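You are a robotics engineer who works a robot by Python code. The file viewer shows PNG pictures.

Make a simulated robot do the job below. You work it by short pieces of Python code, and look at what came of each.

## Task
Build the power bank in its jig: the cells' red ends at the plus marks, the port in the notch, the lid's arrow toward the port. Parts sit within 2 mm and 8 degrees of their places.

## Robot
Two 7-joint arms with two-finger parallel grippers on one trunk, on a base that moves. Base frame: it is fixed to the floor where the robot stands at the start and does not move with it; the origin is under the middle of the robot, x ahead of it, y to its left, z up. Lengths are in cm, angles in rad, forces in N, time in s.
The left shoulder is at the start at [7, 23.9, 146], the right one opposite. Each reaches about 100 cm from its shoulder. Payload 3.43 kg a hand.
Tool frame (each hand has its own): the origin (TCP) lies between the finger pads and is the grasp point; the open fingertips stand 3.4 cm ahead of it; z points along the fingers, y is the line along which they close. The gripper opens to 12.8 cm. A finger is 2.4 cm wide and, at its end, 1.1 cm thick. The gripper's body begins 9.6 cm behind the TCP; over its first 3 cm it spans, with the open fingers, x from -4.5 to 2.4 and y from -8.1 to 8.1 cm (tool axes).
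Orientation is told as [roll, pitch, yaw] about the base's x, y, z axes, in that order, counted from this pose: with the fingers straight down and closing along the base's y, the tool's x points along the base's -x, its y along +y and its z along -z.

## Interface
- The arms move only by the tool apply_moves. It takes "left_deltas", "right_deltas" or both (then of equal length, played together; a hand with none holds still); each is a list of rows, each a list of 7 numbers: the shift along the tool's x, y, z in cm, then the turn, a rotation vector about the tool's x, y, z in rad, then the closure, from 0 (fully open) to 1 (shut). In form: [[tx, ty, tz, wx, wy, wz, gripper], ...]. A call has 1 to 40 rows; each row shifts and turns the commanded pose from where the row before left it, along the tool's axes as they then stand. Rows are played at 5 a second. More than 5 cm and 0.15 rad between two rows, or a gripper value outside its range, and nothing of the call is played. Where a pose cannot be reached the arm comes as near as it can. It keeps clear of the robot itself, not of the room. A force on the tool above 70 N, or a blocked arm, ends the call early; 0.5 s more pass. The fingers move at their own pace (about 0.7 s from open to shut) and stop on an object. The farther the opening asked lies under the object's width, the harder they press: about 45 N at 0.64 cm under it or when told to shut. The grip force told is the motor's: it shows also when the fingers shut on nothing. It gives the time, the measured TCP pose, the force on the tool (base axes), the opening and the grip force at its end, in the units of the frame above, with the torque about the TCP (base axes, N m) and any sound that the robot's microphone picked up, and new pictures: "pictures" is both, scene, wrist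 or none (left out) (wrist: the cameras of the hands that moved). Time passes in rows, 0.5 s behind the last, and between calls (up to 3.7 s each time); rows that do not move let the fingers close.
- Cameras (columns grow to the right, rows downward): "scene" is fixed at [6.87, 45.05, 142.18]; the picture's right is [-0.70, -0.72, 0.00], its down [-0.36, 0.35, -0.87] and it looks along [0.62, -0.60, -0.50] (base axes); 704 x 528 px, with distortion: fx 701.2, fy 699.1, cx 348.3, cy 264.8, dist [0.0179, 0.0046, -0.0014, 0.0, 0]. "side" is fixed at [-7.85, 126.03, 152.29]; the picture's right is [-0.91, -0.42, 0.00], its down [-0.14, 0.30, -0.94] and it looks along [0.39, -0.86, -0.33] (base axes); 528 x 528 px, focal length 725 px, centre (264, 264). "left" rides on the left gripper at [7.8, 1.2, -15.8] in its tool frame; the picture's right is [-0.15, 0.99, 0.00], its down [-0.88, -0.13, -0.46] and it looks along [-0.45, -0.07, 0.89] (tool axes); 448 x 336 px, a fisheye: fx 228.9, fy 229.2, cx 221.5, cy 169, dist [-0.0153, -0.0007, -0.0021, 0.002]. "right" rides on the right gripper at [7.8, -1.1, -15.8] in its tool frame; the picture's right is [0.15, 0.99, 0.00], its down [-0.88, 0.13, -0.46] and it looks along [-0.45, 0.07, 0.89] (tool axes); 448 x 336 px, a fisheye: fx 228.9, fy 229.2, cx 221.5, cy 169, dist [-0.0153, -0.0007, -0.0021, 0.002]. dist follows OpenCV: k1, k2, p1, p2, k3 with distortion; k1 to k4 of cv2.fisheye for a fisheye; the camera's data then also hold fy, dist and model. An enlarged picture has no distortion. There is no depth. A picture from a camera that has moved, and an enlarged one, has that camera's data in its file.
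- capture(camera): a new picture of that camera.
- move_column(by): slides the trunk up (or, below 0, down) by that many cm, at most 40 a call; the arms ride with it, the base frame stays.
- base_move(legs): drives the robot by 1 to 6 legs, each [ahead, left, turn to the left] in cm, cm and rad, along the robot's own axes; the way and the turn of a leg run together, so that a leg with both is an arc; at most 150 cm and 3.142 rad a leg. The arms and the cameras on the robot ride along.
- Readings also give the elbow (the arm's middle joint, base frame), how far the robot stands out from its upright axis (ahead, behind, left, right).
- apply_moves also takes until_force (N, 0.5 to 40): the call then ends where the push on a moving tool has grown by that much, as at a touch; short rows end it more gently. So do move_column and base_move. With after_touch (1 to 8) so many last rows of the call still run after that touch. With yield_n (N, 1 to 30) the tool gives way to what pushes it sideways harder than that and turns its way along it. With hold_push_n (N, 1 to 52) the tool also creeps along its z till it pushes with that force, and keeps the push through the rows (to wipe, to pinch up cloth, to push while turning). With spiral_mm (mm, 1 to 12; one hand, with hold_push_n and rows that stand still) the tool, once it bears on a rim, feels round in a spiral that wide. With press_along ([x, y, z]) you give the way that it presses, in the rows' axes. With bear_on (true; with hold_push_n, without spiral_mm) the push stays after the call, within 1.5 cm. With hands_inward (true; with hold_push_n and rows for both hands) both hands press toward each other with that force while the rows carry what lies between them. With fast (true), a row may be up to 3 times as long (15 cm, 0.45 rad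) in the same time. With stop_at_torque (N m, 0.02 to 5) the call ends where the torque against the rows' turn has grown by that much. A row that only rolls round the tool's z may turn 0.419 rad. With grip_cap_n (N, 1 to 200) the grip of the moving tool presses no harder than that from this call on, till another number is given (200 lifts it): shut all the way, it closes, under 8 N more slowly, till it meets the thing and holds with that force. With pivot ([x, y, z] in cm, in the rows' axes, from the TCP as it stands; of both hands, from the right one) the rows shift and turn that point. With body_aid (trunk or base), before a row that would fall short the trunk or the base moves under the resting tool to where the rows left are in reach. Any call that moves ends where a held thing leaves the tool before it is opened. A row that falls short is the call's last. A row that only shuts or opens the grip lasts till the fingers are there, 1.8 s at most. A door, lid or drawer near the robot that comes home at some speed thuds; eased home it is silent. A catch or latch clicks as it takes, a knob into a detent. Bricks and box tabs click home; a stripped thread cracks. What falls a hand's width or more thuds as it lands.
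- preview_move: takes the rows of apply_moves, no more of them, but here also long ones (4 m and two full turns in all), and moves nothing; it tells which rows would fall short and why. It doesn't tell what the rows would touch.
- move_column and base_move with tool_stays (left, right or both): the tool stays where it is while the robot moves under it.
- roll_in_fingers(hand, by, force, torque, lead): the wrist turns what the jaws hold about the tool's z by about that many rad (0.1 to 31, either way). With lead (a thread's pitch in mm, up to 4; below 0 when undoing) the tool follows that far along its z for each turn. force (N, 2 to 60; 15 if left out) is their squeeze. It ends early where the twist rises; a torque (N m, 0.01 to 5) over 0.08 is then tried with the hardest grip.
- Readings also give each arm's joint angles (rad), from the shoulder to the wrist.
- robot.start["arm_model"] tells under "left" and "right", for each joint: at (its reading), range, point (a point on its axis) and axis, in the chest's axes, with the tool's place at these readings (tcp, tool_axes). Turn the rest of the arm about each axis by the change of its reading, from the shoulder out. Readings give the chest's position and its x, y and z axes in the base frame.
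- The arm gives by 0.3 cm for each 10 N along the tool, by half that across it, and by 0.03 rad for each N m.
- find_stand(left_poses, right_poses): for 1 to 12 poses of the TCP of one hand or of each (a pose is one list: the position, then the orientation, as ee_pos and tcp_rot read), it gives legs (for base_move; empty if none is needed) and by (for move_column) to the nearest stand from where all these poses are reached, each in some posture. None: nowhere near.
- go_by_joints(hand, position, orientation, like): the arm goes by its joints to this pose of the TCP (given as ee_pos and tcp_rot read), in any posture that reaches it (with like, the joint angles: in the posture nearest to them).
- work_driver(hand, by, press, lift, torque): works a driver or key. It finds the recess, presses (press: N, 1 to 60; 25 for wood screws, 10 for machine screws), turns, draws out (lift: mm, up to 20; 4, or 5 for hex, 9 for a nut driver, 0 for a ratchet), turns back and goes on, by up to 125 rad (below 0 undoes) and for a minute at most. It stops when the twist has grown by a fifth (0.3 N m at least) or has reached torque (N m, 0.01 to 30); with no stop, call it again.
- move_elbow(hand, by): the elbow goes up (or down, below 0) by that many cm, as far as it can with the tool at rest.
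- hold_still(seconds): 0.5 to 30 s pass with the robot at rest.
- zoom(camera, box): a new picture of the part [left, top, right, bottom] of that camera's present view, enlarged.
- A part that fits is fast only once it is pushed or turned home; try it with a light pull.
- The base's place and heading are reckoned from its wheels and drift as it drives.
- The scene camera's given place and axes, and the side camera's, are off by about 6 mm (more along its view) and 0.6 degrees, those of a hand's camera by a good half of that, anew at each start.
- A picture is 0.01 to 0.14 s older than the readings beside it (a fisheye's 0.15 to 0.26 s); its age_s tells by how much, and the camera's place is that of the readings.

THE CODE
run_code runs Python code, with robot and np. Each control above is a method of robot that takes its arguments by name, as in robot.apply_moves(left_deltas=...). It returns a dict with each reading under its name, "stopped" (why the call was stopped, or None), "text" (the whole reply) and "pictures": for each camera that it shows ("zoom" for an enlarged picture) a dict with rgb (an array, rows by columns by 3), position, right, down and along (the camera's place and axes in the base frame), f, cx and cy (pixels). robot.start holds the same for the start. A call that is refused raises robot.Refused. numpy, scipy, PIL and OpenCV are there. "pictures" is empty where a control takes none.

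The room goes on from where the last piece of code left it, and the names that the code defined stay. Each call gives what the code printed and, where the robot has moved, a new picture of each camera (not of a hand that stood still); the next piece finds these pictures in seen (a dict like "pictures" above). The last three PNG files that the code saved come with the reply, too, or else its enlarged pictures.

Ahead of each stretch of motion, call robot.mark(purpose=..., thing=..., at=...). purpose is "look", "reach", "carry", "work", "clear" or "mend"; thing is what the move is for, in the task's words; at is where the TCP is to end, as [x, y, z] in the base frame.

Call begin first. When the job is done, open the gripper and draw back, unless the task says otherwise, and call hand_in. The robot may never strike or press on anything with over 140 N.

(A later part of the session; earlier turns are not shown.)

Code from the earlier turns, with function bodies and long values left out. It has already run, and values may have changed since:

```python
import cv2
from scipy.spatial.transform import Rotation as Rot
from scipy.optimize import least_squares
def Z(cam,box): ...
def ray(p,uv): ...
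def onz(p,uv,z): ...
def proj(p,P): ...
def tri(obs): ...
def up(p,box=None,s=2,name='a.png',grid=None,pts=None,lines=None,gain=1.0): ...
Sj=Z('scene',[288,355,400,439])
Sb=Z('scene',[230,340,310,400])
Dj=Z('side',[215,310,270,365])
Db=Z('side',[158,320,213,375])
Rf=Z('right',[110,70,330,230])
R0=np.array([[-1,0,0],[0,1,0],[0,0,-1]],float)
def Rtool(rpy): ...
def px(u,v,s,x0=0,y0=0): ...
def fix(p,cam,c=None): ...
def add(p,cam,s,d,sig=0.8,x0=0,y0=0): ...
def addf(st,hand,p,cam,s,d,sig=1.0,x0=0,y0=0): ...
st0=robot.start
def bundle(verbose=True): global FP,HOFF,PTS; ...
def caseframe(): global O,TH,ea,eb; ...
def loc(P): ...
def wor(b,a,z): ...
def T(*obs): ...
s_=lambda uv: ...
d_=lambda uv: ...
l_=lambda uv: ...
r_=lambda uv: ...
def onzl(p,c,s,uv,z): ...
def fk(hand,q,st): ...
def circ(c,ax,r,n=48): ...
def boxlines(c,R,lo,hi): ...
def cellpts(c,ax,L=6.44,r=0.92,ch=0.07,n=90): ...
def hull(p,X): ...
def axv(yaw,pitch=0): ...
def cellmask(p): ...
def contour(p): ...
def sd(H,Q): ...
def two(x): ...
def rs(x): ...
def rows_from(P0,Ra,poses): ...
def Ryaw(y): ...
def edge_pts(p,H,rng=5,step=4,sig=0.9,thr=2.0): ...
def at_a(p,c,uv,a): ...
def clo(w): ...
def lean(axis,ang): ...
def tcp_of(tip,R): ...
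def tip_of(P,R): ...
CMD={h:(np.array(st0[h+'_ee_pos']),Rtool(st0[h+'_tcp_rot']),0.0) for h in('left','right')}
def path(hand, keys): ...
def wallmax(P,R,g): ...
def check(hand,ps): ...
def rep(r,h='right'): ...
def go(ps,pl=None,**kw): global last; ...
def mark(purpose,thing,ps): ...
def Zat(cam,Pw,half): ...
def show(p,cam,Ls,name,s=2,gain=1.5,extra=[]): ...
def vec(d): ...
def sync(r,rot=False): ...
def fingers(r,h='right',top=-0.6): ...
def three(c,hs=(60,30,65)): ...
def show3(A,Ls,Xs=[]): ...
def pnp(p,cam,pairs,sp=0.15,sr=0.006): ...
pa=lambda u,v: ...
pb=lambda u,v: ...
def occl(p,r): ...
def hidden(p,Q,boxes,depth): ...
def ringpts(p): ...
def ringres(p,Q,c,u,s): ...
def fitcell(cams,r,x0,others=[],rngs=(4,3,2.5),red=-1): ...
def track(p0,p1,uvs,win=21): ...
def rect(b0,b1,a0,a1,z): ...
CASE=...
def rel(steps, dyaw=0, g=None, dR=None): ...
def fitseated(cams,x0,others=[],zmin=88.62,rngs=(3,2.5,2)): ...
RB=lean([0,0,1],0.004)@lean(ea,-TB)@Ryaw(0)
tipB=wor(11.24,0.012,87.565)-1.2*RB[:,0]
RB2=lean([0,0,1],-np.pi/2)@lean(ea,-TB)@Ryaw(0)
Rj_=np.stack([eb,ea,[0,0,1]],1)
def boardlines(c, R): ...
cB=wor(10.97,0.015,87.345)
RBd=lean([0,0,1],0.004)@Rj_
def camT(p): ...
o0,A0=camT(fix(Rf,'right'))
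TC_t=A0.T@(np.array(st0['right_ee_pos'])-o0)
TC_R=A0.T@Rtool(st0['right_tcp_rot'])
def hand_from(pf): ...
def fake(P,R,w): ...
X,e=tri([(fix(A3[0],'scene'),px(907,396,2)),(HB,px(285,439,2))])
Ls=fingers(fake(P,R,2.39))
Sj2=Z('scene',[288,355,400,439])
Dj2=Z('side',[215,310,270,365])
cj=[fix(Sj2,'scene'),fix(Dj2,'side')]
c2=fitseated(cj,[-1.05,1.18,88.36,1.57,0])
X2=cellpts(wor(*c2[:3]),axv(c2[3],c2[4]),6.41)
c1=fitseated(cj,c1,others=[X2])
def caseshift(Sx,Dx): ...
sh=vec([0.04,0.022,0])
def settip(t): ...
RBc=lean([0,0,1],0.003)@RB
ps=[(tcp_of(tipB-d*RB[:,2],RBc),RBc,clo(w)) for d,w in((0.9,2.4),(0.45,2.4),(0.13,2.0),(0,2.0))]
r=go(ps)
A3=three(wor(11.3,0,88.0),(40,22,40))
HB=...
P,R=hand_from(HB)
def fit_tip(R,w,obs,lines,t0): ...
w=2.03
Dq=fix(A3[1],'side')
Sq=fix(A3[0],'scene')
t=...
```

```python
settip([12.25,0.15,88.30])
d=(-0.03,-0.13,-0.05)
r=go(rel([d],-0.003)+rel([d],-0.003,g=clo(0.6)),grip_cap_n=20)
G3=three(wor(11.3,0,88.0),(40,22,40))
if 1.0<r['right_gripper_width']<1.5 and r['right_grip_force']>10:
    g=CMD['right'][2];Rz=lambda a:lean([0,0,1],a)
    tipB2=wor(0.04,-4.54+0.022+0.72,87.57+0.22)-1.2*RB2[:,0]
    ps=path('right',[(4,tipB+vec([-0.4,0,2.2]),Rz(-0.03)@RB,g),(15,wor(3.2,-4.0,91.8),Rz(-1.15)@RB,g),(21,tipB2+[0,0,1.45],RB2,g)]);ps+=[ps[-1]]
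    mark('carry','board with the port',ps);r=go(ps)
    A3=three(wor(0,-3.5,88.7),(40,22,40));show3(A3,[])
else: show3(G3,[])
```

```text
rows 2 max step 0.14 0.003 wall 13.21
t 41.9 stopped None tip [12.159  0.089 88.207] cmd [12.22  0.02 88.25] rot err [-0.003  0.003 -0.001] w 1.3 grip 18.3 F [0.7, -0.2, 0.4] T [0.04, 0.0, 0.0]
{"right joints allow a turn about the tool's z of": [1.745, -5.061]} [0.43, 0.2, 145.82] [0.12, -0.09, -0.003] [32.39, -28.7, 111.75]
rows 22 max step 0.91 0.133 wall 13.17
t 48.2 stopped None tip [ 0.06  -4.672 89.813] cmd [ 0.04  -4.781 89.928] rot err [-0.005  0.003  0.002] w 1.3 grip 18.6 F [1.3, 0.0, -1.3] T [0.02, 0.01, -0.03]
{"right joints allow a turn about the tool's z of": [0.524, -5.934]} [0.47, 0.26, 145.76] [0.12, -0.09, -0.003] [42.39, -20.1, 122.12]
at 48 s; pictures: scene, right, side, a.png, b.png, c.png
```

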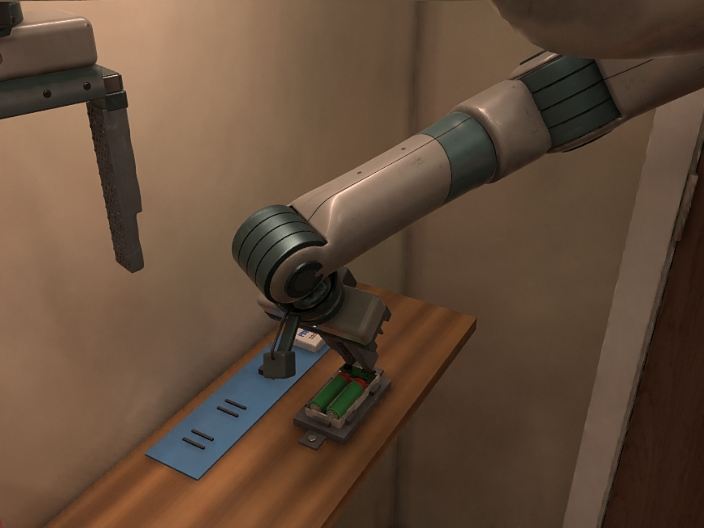

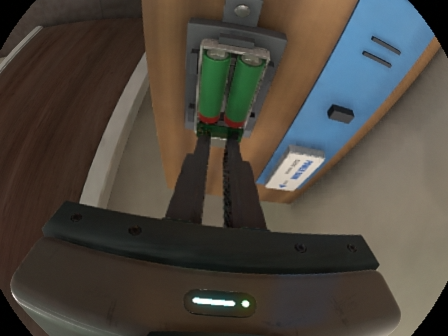

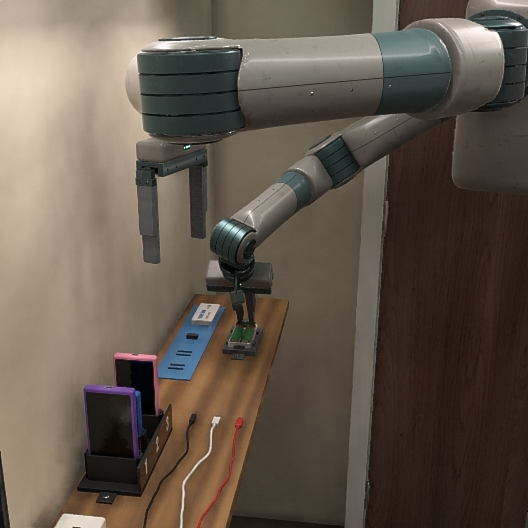

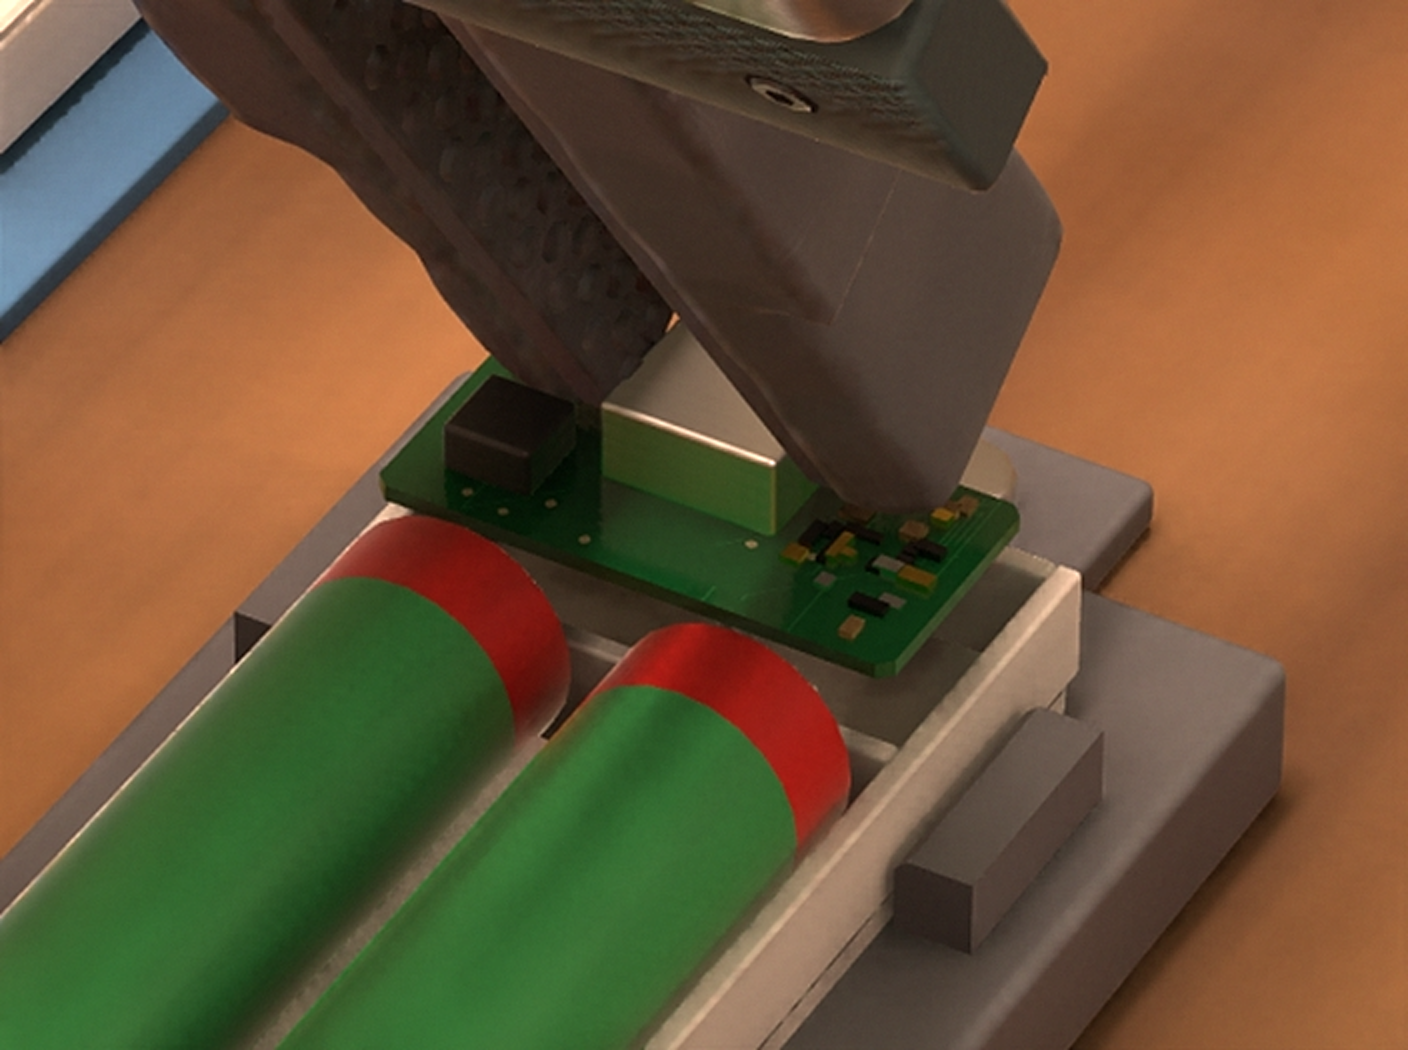

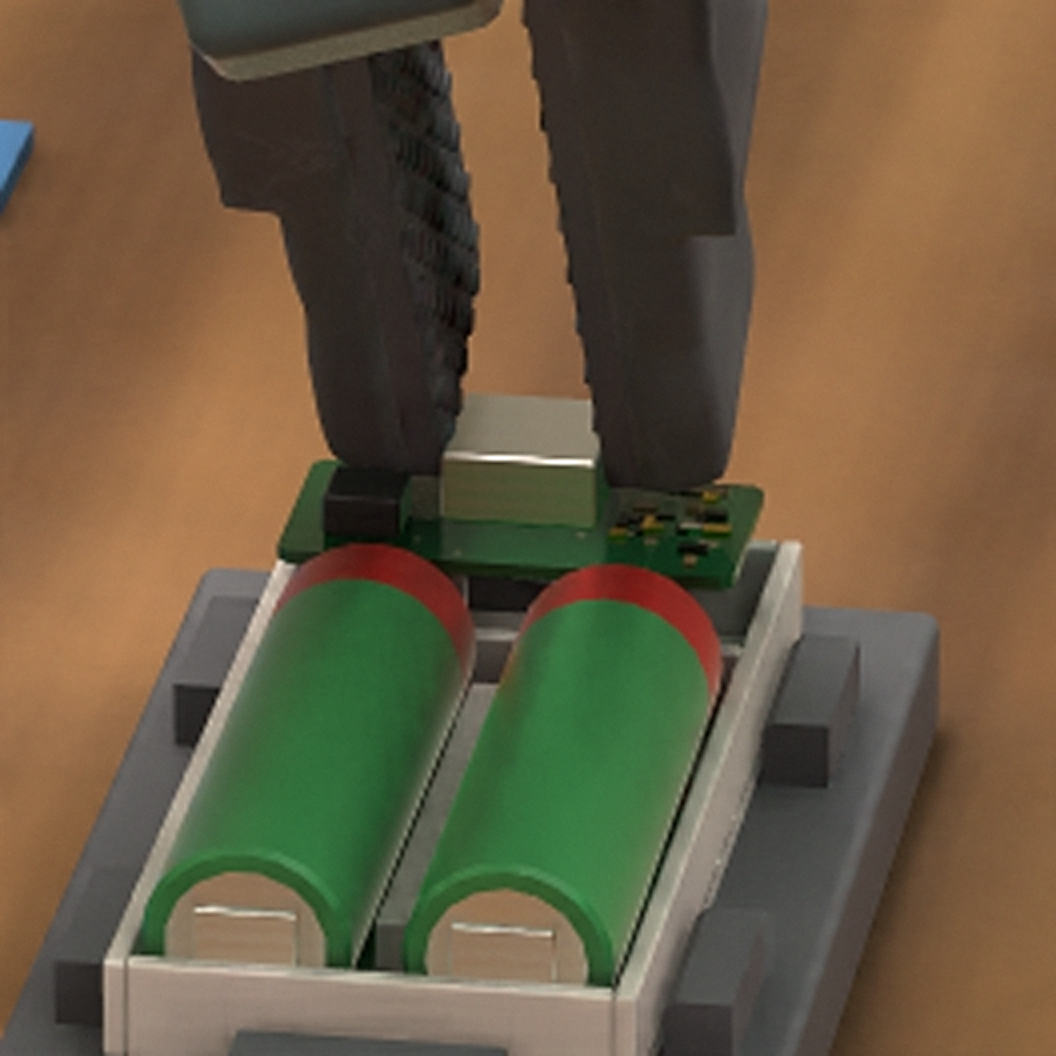

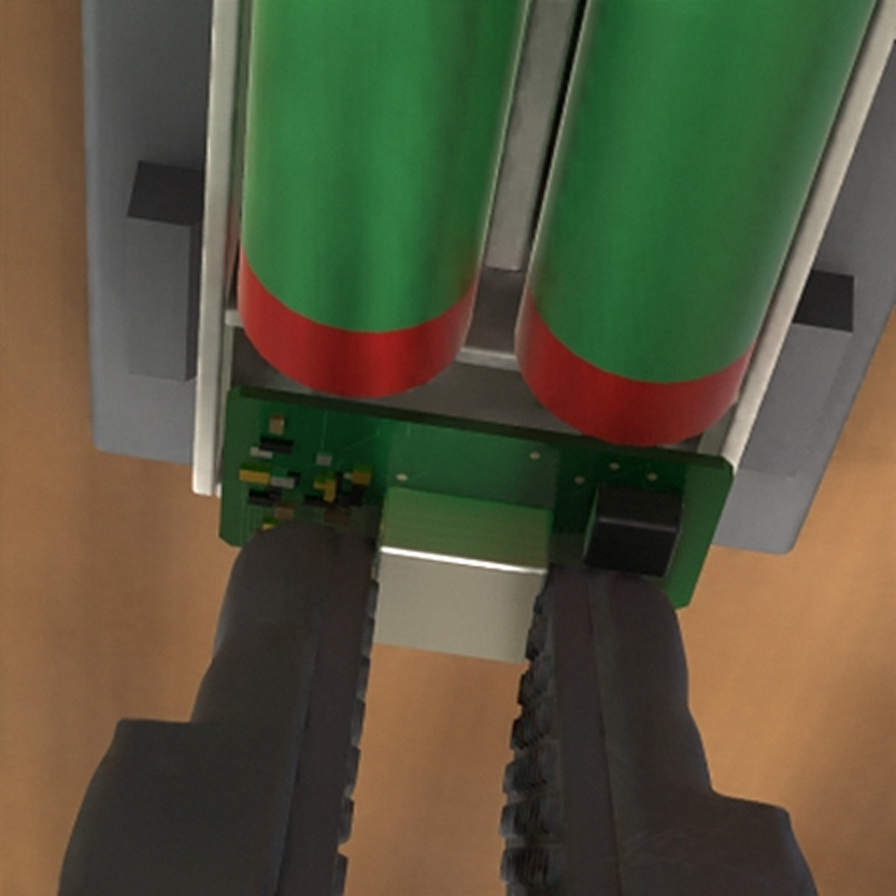

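```python
HW=Z('right',[150,0,310,160])
up(HW,s=3,name='a.png',gain=1.5,grid=50)
up(A3[1],box=[120,180,420,320],s=4,name='b.png',gain=2.0)
```

```text
at 48 s; pictures: a.png, b.png
```

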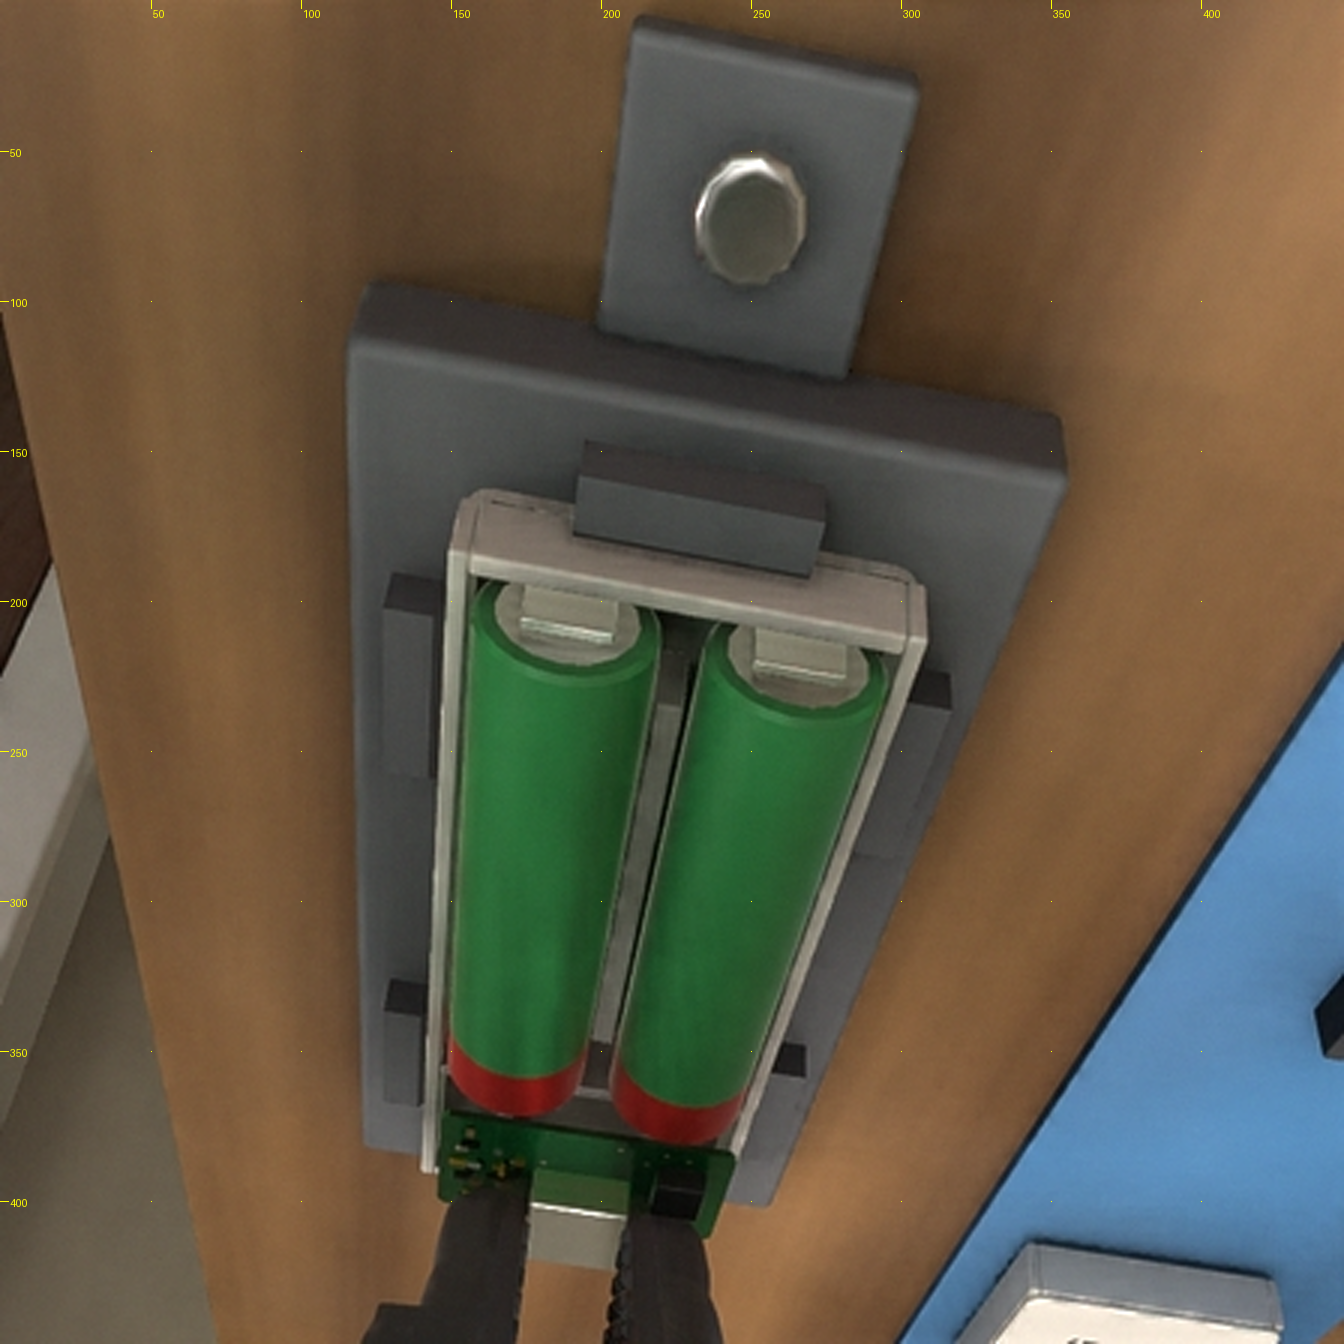

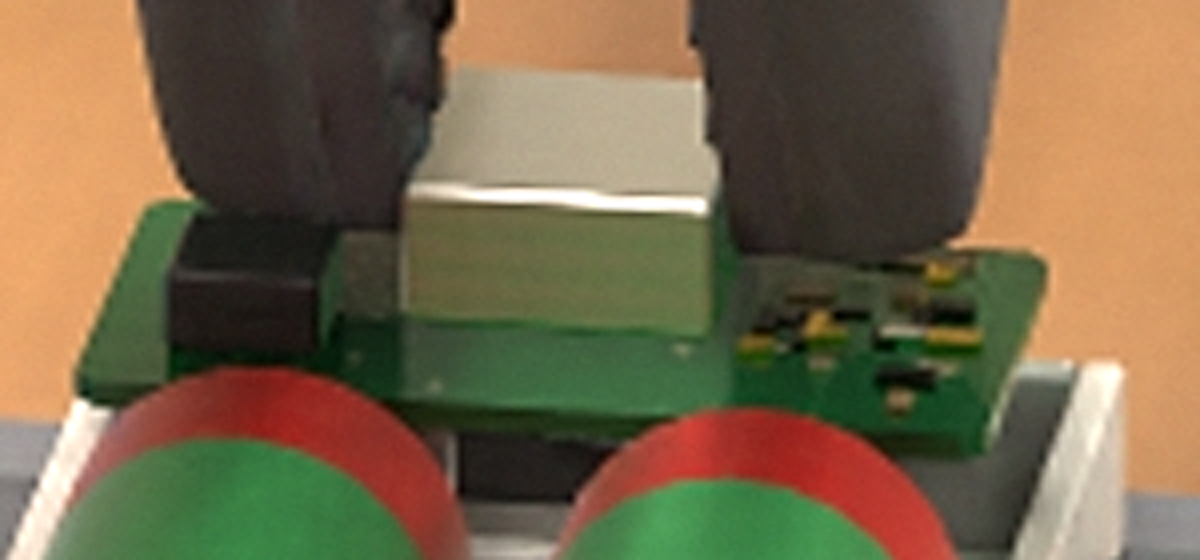

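```python
J={'n_top':T(s_((1071,470)),d_((836,430)),l_((409,638))),'n_bot':T(s_((1070,518)),d_((835,476)),l_((431,631))),'f_top':T(s_((542,275)),d_((312,392)),l_((692,1049))),'f_bot':T(d_((314,441)),l_((708,1039)))}
print(J);J={k:wor(*v[0]) for k,v in J.items()}
HN=A3[2]
def conv(uv,p_from,p_to): return (np.array(uv)-[p_from['cx'],p_from['cy']])/p_from['f']*p_to['f']+[p_to['cx'],p_to['cy']]
w_=lambda u,v:conv(px(u,v,3),HW,HN)
prs=[(PTS['B']+sh,px(193,494,2)),(J['n_top'],px(126,217,2)),(J['n_bot'],px(140,161,2)),(J['f_top'],px(853,331,2)),(J['f_bot'],px(854,276,2)),(wor(-0.138,-1.34,88.28)+sh,px(485,266,2)),(wor(0.138,-1.34,88.28)+sh,px(521,271,2)),
 (PTS['C']+sh,w_(447,546)),(PTS['D']+sh,w_(928,638)),(PTS['bn'],w_(750,226)),(PTS['lidC'],w_(1030,1241)),(PTS['lidD'],w_(1275,1278))]
Hq=pnp(HN,'right',prs,sp=0.15,sr=0.004)
BL={n:RBd.T@(PTS[n]-cB) for n in('d1','d2','d3','d4','d5','u1','u2','u3','u4')}
BL['u2b']=BL['u2']*[1,1,0];BL['u3b']=BL['u3']*[1,1,0]
BL['cap']=RBd.T@(wor(*T((Sb,'scene',2,(893,395)),(Db,'side',2,(760,204)))[0])-cB)
Sq=fix(A3[0],'scene');Dq=fix(A3[1],'side');pd=lambda u,v:px(u,v,4,120,180)
ob=[(Sq,n,px(*uv,2)) for n,uv in dict(d1=(751,544),d2=(585,540),d3=(551,504),d4=(503,511),d5=(467,492),u2=(775,465),u3=(600,403),cap=(852,625)).items()]
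ob+=[(Dq,n,pd(*uv)) for n,uv in dict(d1=(682,350),d2=(434,386),d3=(354,357),u2=(713,207),u3=(401,189),cap=(900,396)).items()]
ob2=[(Hq,n,px(*uv,2)) for n,uv in dict(d1=(403,477),d2=(535,456),d3=(580,480),d4=(614,466),d5=(653,477),u2=(378,549),u3=(549,572),cap=(277,426)).items()]
def fitboard(ob,x0):
    Rn=lean([0,0,1],-np.pi/2)@Rj_
    f=lambda x:np.concatenate([proj(p,wor(*x[:3])+Rot.from_rotvec(Rj_@x[3:]).as_matrix()@Rn@BL[n])[0]-uv for p,n,uv in ob])
    s=least_squares(f,x0);print('board',s.x,'rms',np.sqrt(np.mean(s.fun**2)).round(2));return s.x
xb=fitboard(ob,[0.04,-3.53,89,0,0,0]);xb=fitboard(ob+ob2,xb)
P,R=hand_from(Hq);print('tip',loc(tip_of(P,R)),'low corner',loc(tip_of(P,R)+1.2*R[:,0]))
Rb=Rot.from_rotvec(Rj_@xb[3:]).as_matrix()@lean([0,0,1],-np.pi/2)@Rj_
Ls=boardlines(wor(*xb[:3]),Rb)[:12]+[L+sh for L in CASE[:2]]
for p,n in zip((Sq,Dq,Hq),'abc'): up(p,s=2,name=n+'.png',gain=1.8,lines=[proj(p,L) for L in Ls])
```

```text
{'n_top': (array([-2.928, -1.899, 87.792]), [0.02, 0.0, 0.01]), 'n_bot': (array([-2.927, -1.884, 87.229]), [0.02, 0.01, 0.02]), 'f_top': (array([ 2.94 , -1.878, 87.833]), [0.01, 0.01, 0.01]), 'f_bot': (array([ 2.941, -1.919, 87.23 ]), [0.01, 0.01])}
pnp shift [-0.157  0.104 -0.027] [ 0.002  0.006 -0.002] res [ 1.7  0.3  0.3 -1.6 -1.2 -0.5  0.2 -0.2 -0.4  0.6  0.1  0.1 -0.1  0.4  2.   2.8 -0.4 -0.1 -1.2 -2.3 -2.5  0.3  1.2  0.6]
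board [ 0.054 -3.396 88.979 -0.044 -0.002  0.01 ] rms 0.68
board [ 0.086 -3.457 88.949 -0.036 -0.005  0.014] rms 1.45
tip [ 0.12  -4.658 89.903] low corner [ 0.11  -3.675 89.214]
at 48 s; pictures: a.png, b.png, c.png
```

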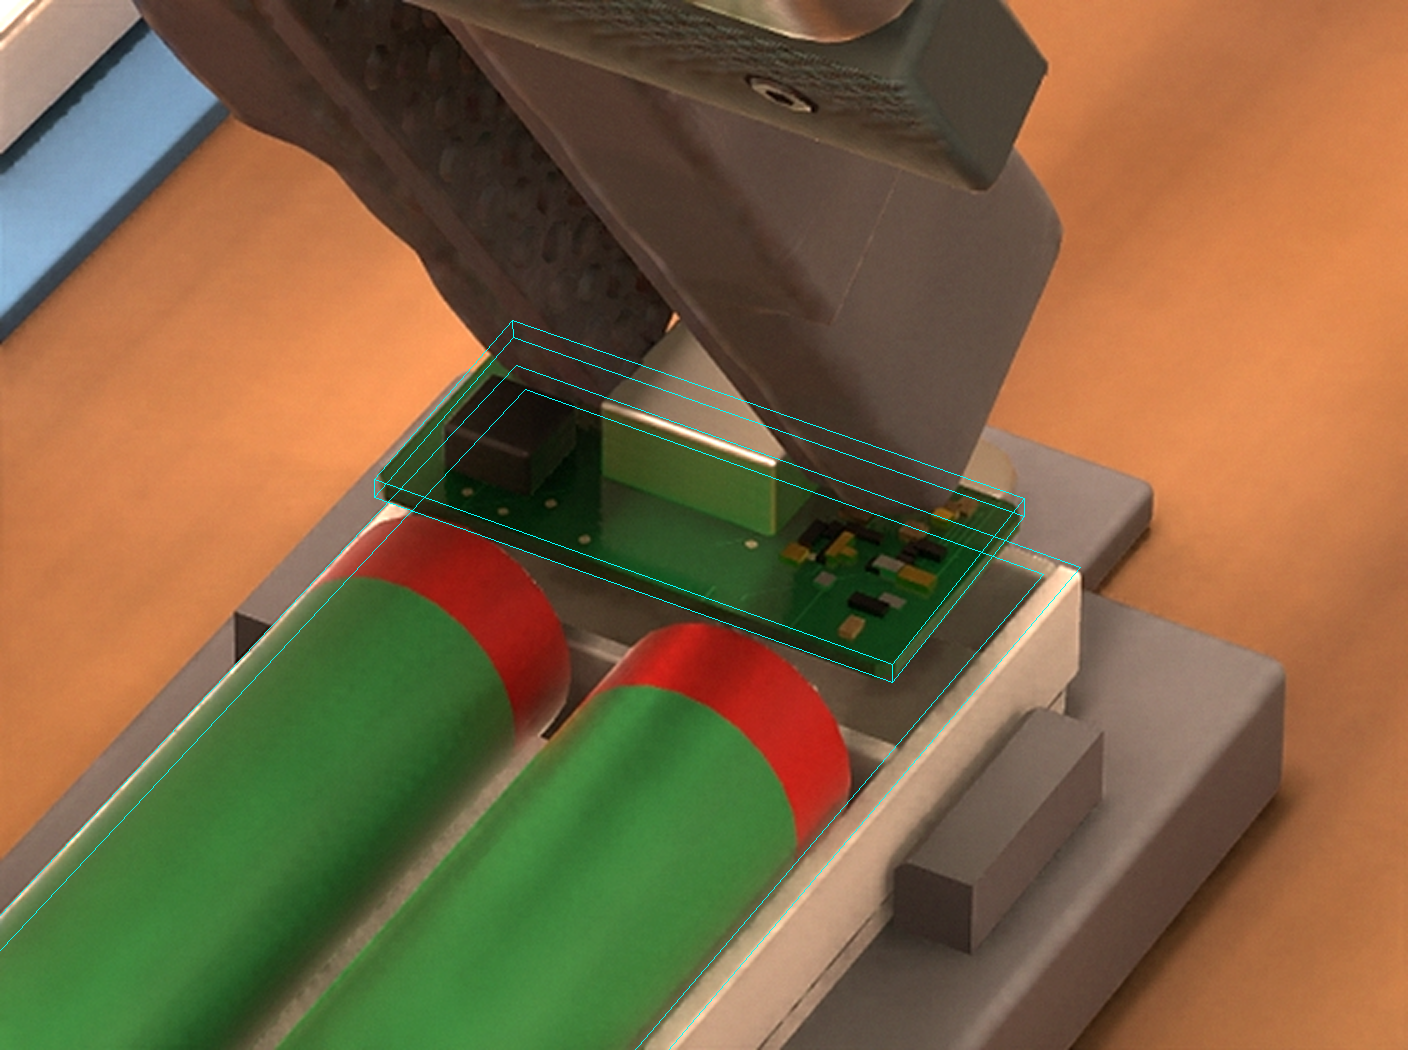

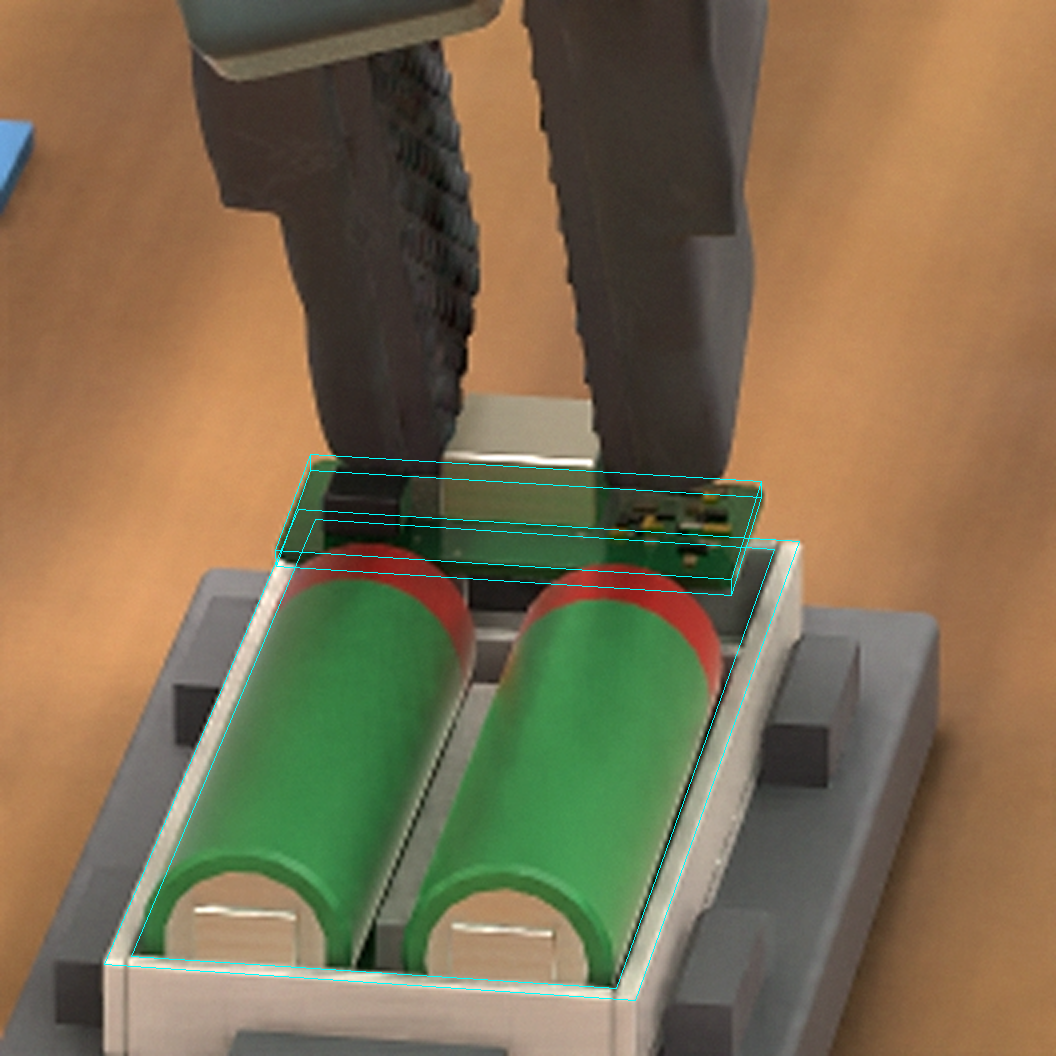

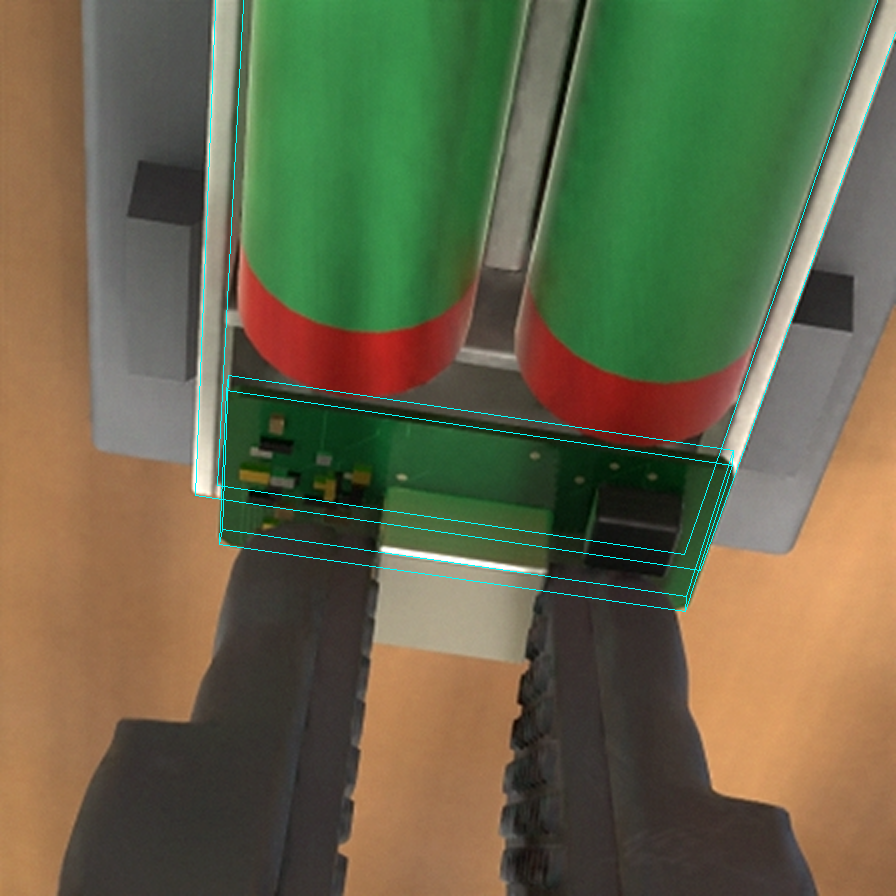

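```python
def about(c,dRv,steps,g=None):
    # turn about the point c (jig axes) by dRv, and shift by steps
    P,R,g0=CMD['right'];D=Rot.from_rotvec(Rj_@np.array(dRv)).as_matrix();c=wor(*c)
    return [(c+D@(P-c)+vec(d),D@R,g0 if g is None else g) for d in steps]
settip([0.10,-4.63,89.91])
ps=about([0.07,-3.43,88.96],[0.036,0.003,-0.013],[(-0.03,-0.11,-0.15),(-0.03,-0.11,-0.33),(-0.03,-0.11,-0.40),(-0.03,-0.11,-0.40)])
mark('carry','board with the port',ps);r=go(ps,until_force=4)
A3o=A3;Hqo=Hq;xbo=xb.copy()
A3=three(wor(0,-3.5,88.7),(40,22,40));HW2=Z('right',[150,0,310,160])
def tm(p0,uv0,p1,guess,h=9,rng=14):
    f=lambda p:np.sqrt(p['rgb'].astype(np.float32))
    t=cv2.getRectSubPix(f(p0),(2*h+1,2*h+1),tuple(map(float,uv0)));n=2*(h+rng)+1
    s=cv2.getRectSubPix(f(p1),(n,n),tuple(map(float,guess)));m=cv2.matchTemplate(s,t,cv2.TM_CCOEFF_NORMED)
    j,i=np.unravel_index(m[1:-1,1:-1].argmax(),m[1:-1,1:-1].shape);i+=1;j+=1
    sp=lambda a,b,c:0.5*(a-c)/(a-2*b+c)
    return np.array(guess)+[i-rng+sp(*m[j,i-1:i+2]),j-rng+sp(*m[j-1:j+2,i])],m[j,i]
Sq2=fix(A3[0],'scene');Dq2=fix(A3[1],'side');obn=[]
for p,n,uv in ob:
    q=Sq2 if p is Sq else Dq2
    u,c=tm(p,uv,q,proj(q,wor(0.04,-3.53,88.56)+lean([0,0,1],-np.pi/2)@Rj_@BL[n])[0],7,8);print(n,round(float(c),2),end=' ')
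    if c>0.88: obn.append((q,n,u))
xb=fitboard(obn,[0.04,-3.53,88.56,0,0,0])
Rb=Rot.from_rotvec(Rj_@xb[3:]).as_matrix()@lean([0,0,1],-np.pi/2)@Rj_
Ls=boardlines(wor(*xb[:3]),Rb)[:12]+[L+sh for L in CASE[:2]]
up(Sq2,s=2,name='a.png',gain=1.8,lines=[proj(Sq2,L) for L in Ls]);up(Dq2,s=2,name='b.png',gain=1.8);up(A3[2],s=2,name='c.png',gain=1.8)
```

```text
rows 4 max step 0.28 0.038 wall 6.85
t 49.3 stopped None tip [ 0.211 -4.844 89.336] cmd [ 0.057 -4.774 89.466] rot err [-0.005 -0.002  0.003] w 1.3 grip 18.4 F [1.4, -0.7, -0.1] T [-0.01, 0.01, 0.0]
{"right joints allow a turn about the tool's z of": [0.698, -5.934]} [0.72, 0.32, 145.82] [0.12, -0.09, -0.003] [42.54, -20.75, 122.05]
d1 0.98 d2 0.96 d3 0.92 d4 0.77 d5 0.65 u2 0.99 u3 0.93 cap 0.95 d1 0.24 d2 0.84 d3 0.25 u2 0.98 u3 0.97 cap 0.56 board [ 0.128 -3.624 88.55  -0.029  0.004 -0.006] rms 0.74
at 49 s; pictures: scene, right, side, a.png, b.png, c.png
```

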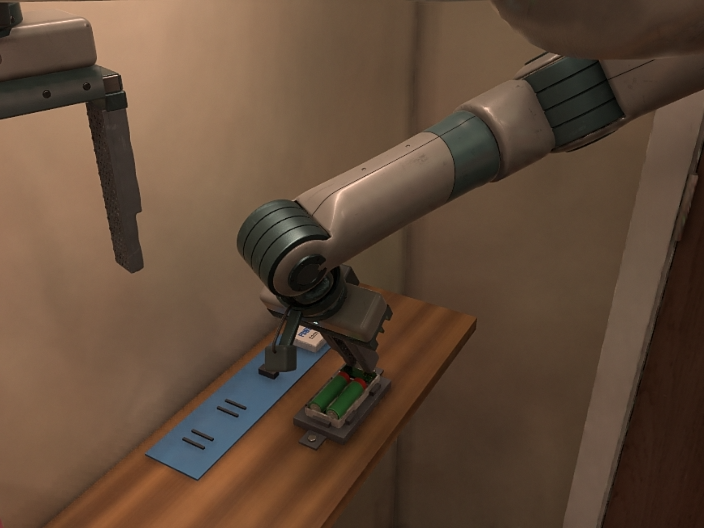

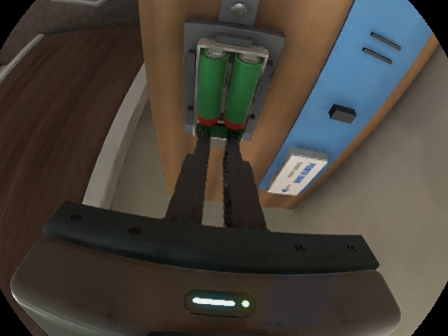

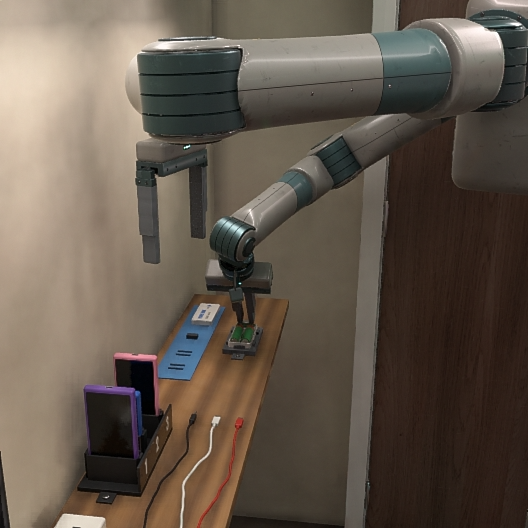

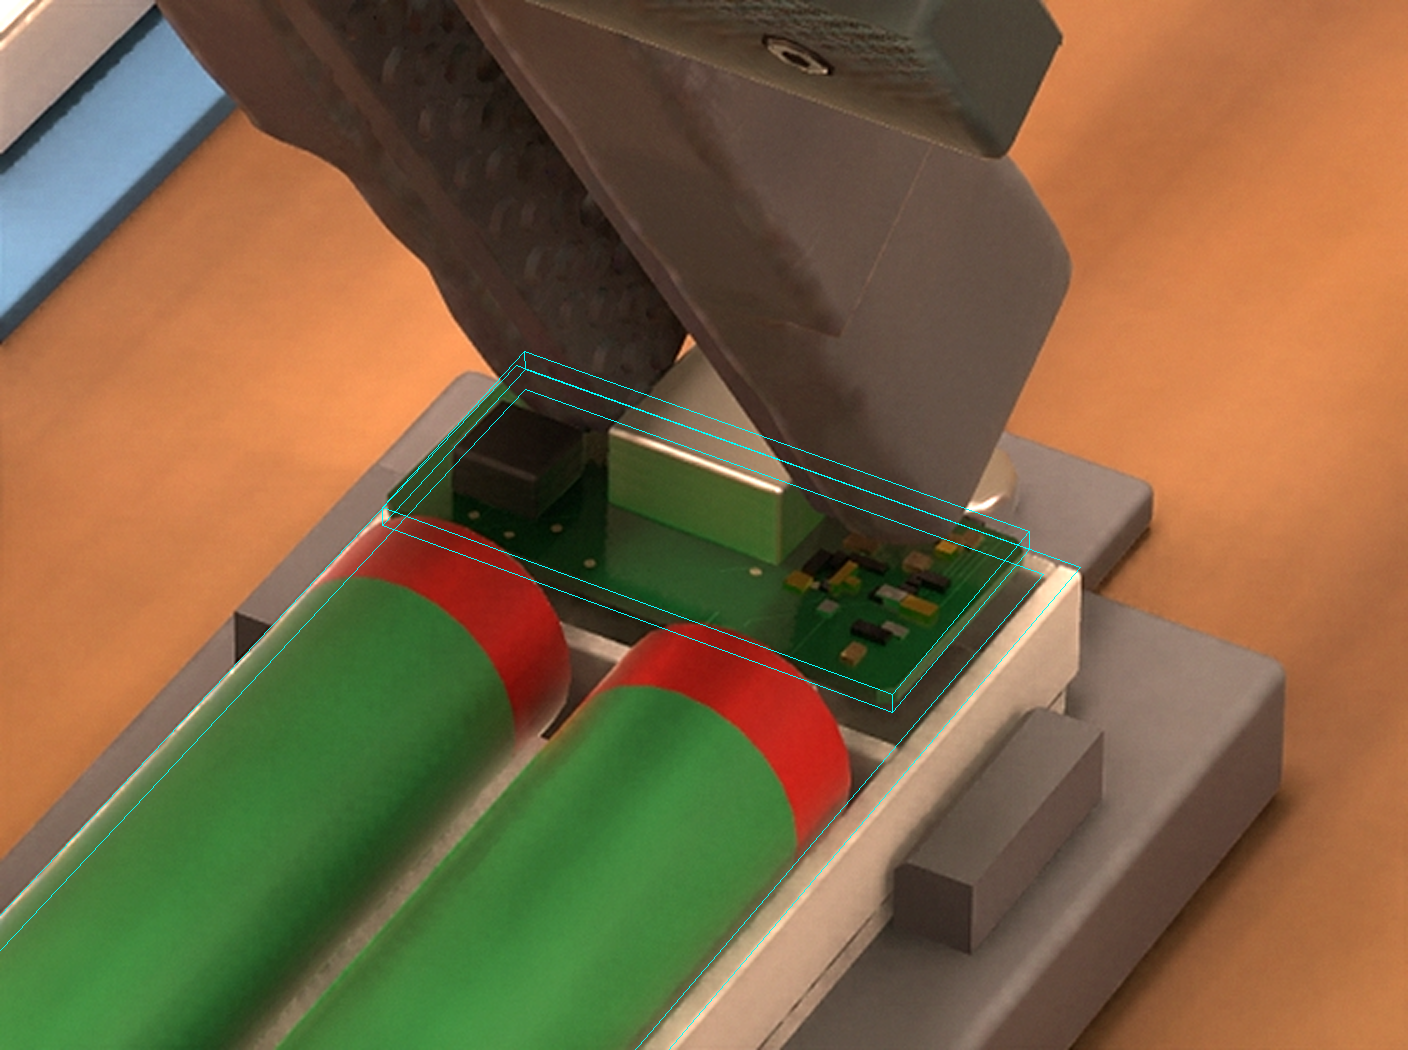

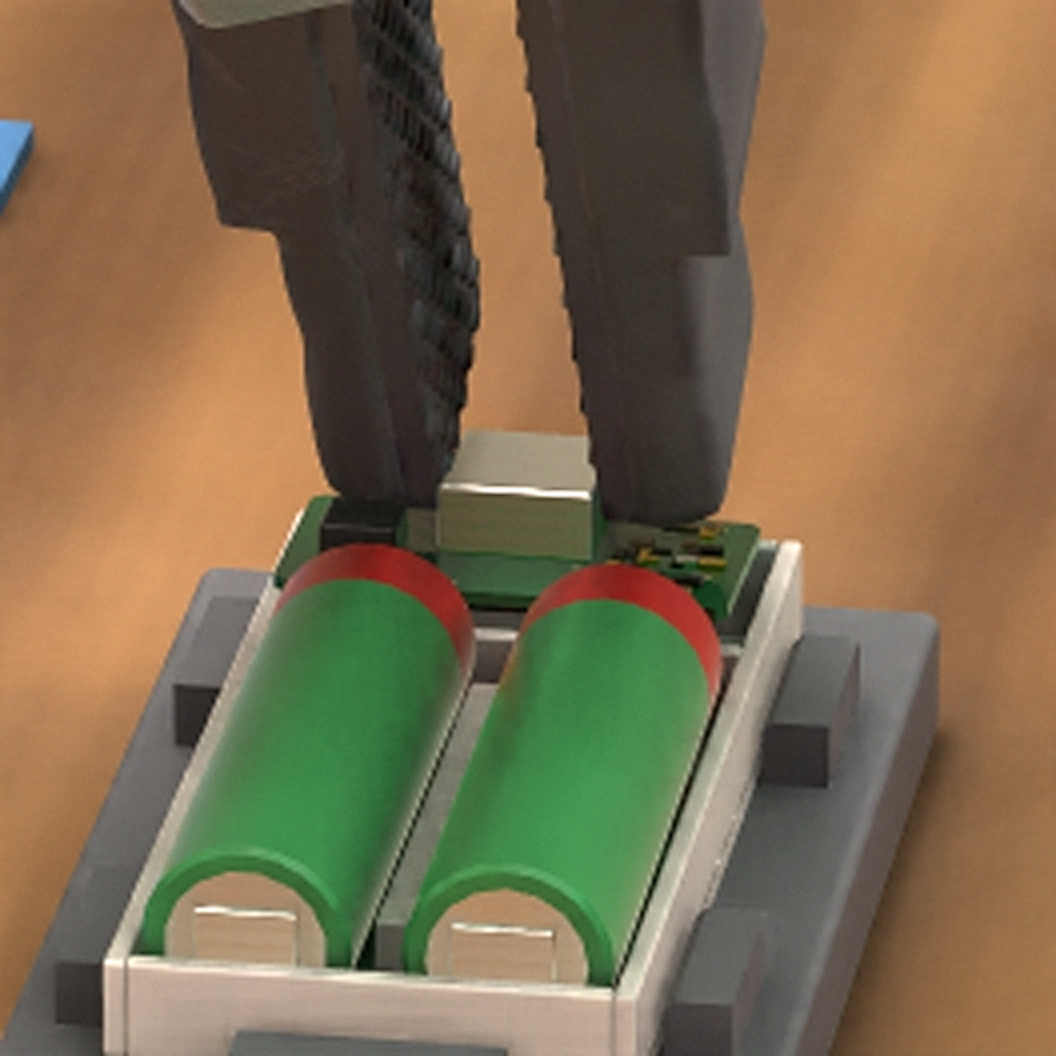

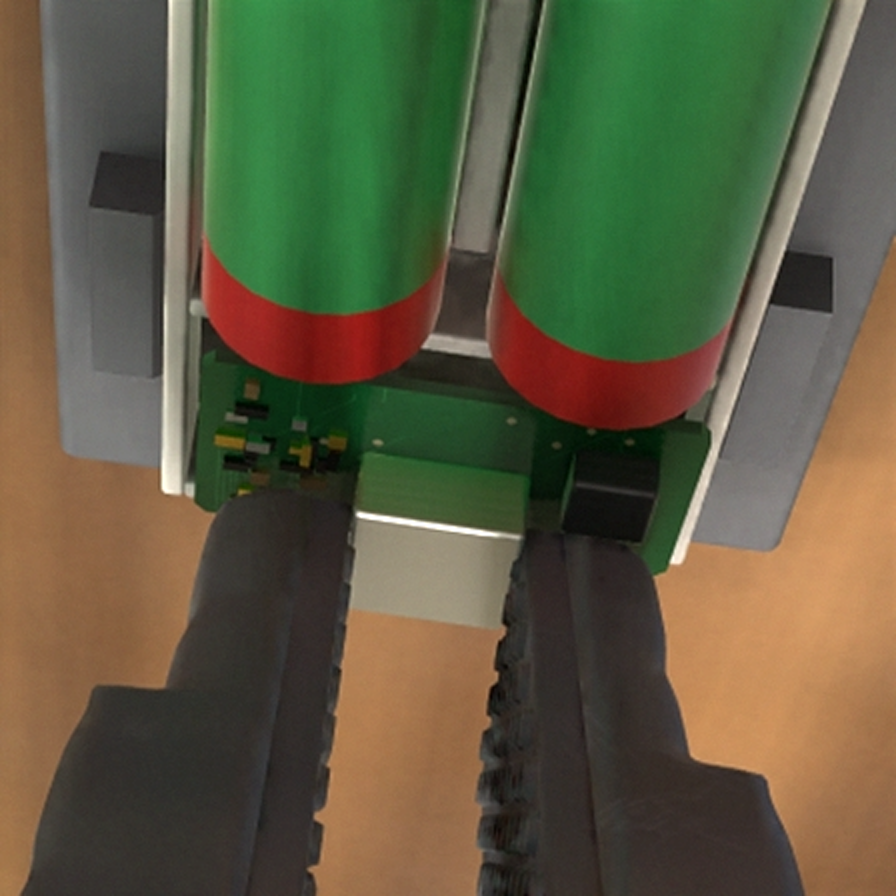

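```python
HN2=A3[2]
prs2=[(PTS['A']+sh,px(681,566,2)),(PTS['B']+sh,px(161,492,2)),(J['n_top'],px(89,208,2)),(J['n_bot'],px(101,152,2)),(J['f_top'],px(833,313,2)),(J['f_bot'],px(833,257,2)),(wor(-0.138,-1.34,88.28)+sh,px(451,249,2)),(wor(0.138,-1.34,88.28)+sh,px(488,253,2))]
for X,uv in((PTS['C']+sh,(447,546)),(PTS['D']+sh,(928,638)),(PTS['bn'],(750,226))):
    u,c=tm(HW,px(*uv,3),HW2,proj(fix(HW2,'right'),X)[0],12,12);print(round(float(c),2));prs2.append((X,conv(u,HW2,HN2)))
Hq2=pnp(HN2,'right',prs2,sp=0.15,sr=0.004)
ob2n=[(Hq2,n,px(*uv,2)) for n,uv in dict(d1=(378,442),d2=(512,421),d3=(556,445),d5=(630,442),u2=(354,514),u3=(525,537),cap=(252,391)).items()]
xb3=fitboard(obn+ob2n,xb);fitboard([o for o in obn if o[0] is Sq2]+ob2n,xb)
P,R=hand_from(Hq2);print('tip',loc(tip_of(P,R)),'low corner',loc(tip_of(P,R)+1.2*R[:,0]))
```

```text
0.98
0.97
0.8
pnp shift [0.179 0.19  0.105] [ 0.004 -0.001 -0.   ] res [-0.2  0.6  1.9  0.9 -0.5 -2.4 -0.7 -1.1 -1.   0.  -1.3  1.6  0.6  0.1  0.3  0.7  1.7  3.5 -1.2 -1.2  0.3 -2.3]
board [ 0.117 -3.61  88.567 -0.009  0.003 -0.009] rms 1.04
board [ 0.112 -3.601 88.574 -0.007 -0.    -0.008] rms 0.99
tip [ 0.117 -4.854 89.446] low corner [ 0.124 -3.848 88.792]
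at 49 s; pictures: none, as the robot has not moved
```

```python
settip([0.117,-4.854,89.446])
ps=about(xb3[:3],[0.005,0,0.006],[(-0.08,0.085,-z) for z in(0.0,0.05,0.15,0.27,0.4,0.5)])
mark('carry','board with the port',ps);r=go(ps,until_force=3.5)
def trackboard(z):
    global A3,xb,ob_,Sq3,Dq3
    A3=three(wor(0,-3.5,88.7),(40,22,40));Sq3=fix(A3[0],'scene');Dq3=fix(A3[1],'side');ob_=[]
    Ls=boardlines(wor(0.04,-3.53,z),lean([0,0,1],-np.pi/2)@Rj_)
    up(Sq3,s=2,name='a.png',gain=1.8,lines=[proj(Sq3,L) for L in Ls]);up(Dq3,s=2,name='b.png',gain=1.8,lines=[proj(Dq3,L) for L in Ls[12:24]]);up(A3[2],s=2,name='c.png',gain=1.8)
trackboard(88.065)
```

```text
rows 6 max step 0.13 0.008 wall 6.77
t 51.0 stopped stopped in row 6 (right hand): the force on the tool changed by as much as was asked; the commanded pose now lies on the row's line, as far along as the tool got tip [ 0.15  -4.803 89.275] cmd [ 0.044 -4.773 88.94 ] rot err [-0.006  0.005 -0.001] w 1.3 grip 18.4 F [-1.1, -0.7, 1.0] T [-0.02, -0.01, -0.01]
{"right joints allow a turn about the tool's z of": [0.698, -5.934], 'stopped in row 6 (right hand)': "the force on the tool changed by as much as was asked; the commanded pose now lies on the row's line, as far along as the tool got"} [0.72, 0.29, 145.82] [0.12, -0.09, -0.003] [42.54, -20.75, 122.05]
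time: 51.0
left_ee_pos: [49.95, 33.06, 120.01]
left_tcp_rot: [-0.001, 0.003, -0.001]
left_force: [-0.2, 0.9, -0.2]
left_ft_torque: [-0.02, -0.01, 0.03]
left_gripper_width: 12.78
left_grip_force: 0.0
left_joint angles: [1.525, 1.084, -1.569, 2.135, -1.611, 1.548, -2.093]
left_elbow: [30.03, 60.55, 145.05]
right_ee_pos: [55.12, -1.86, 92.13]
right_tcp_rot: [-0.011, -0.574, -1.278]
right_force: [-1.1, -0.7, 1.0]
right_ft_torque: [-0.02, -0.01, -0.01]
right_gripper_width: 1.3
right_grip_force: 18.4
right_joint angles: [0.983, 0.009, -1.672, 1.293, 0.763, -1.845, 2.663]
right_elbow: [42.54, -20.75, 122.05]
right joints allow a turn about the tool's z of: [0.698, -5.934]
trunk travel left (down, up): [-94.0, 0.0]
robot x, y, heading: [0.12, -0.09, -0.003]
stands out: [60.5, 29.9, 67.7, 29.9]
chest position: [0.72, 0.29, 145.82]
chest axes: [[1.0, -0.0001, -0.0039], [0.0, 1.0, -0.0018], [0.0039, 0.0018, 1.0]]
stopped in row 6 (right hand): the force on the tool changed by as much as was asked; the commanded pose now lies on the row's line, as far along as the tool got
at 51 s; pictures: scene, side, a.png, b.png, c.png
```

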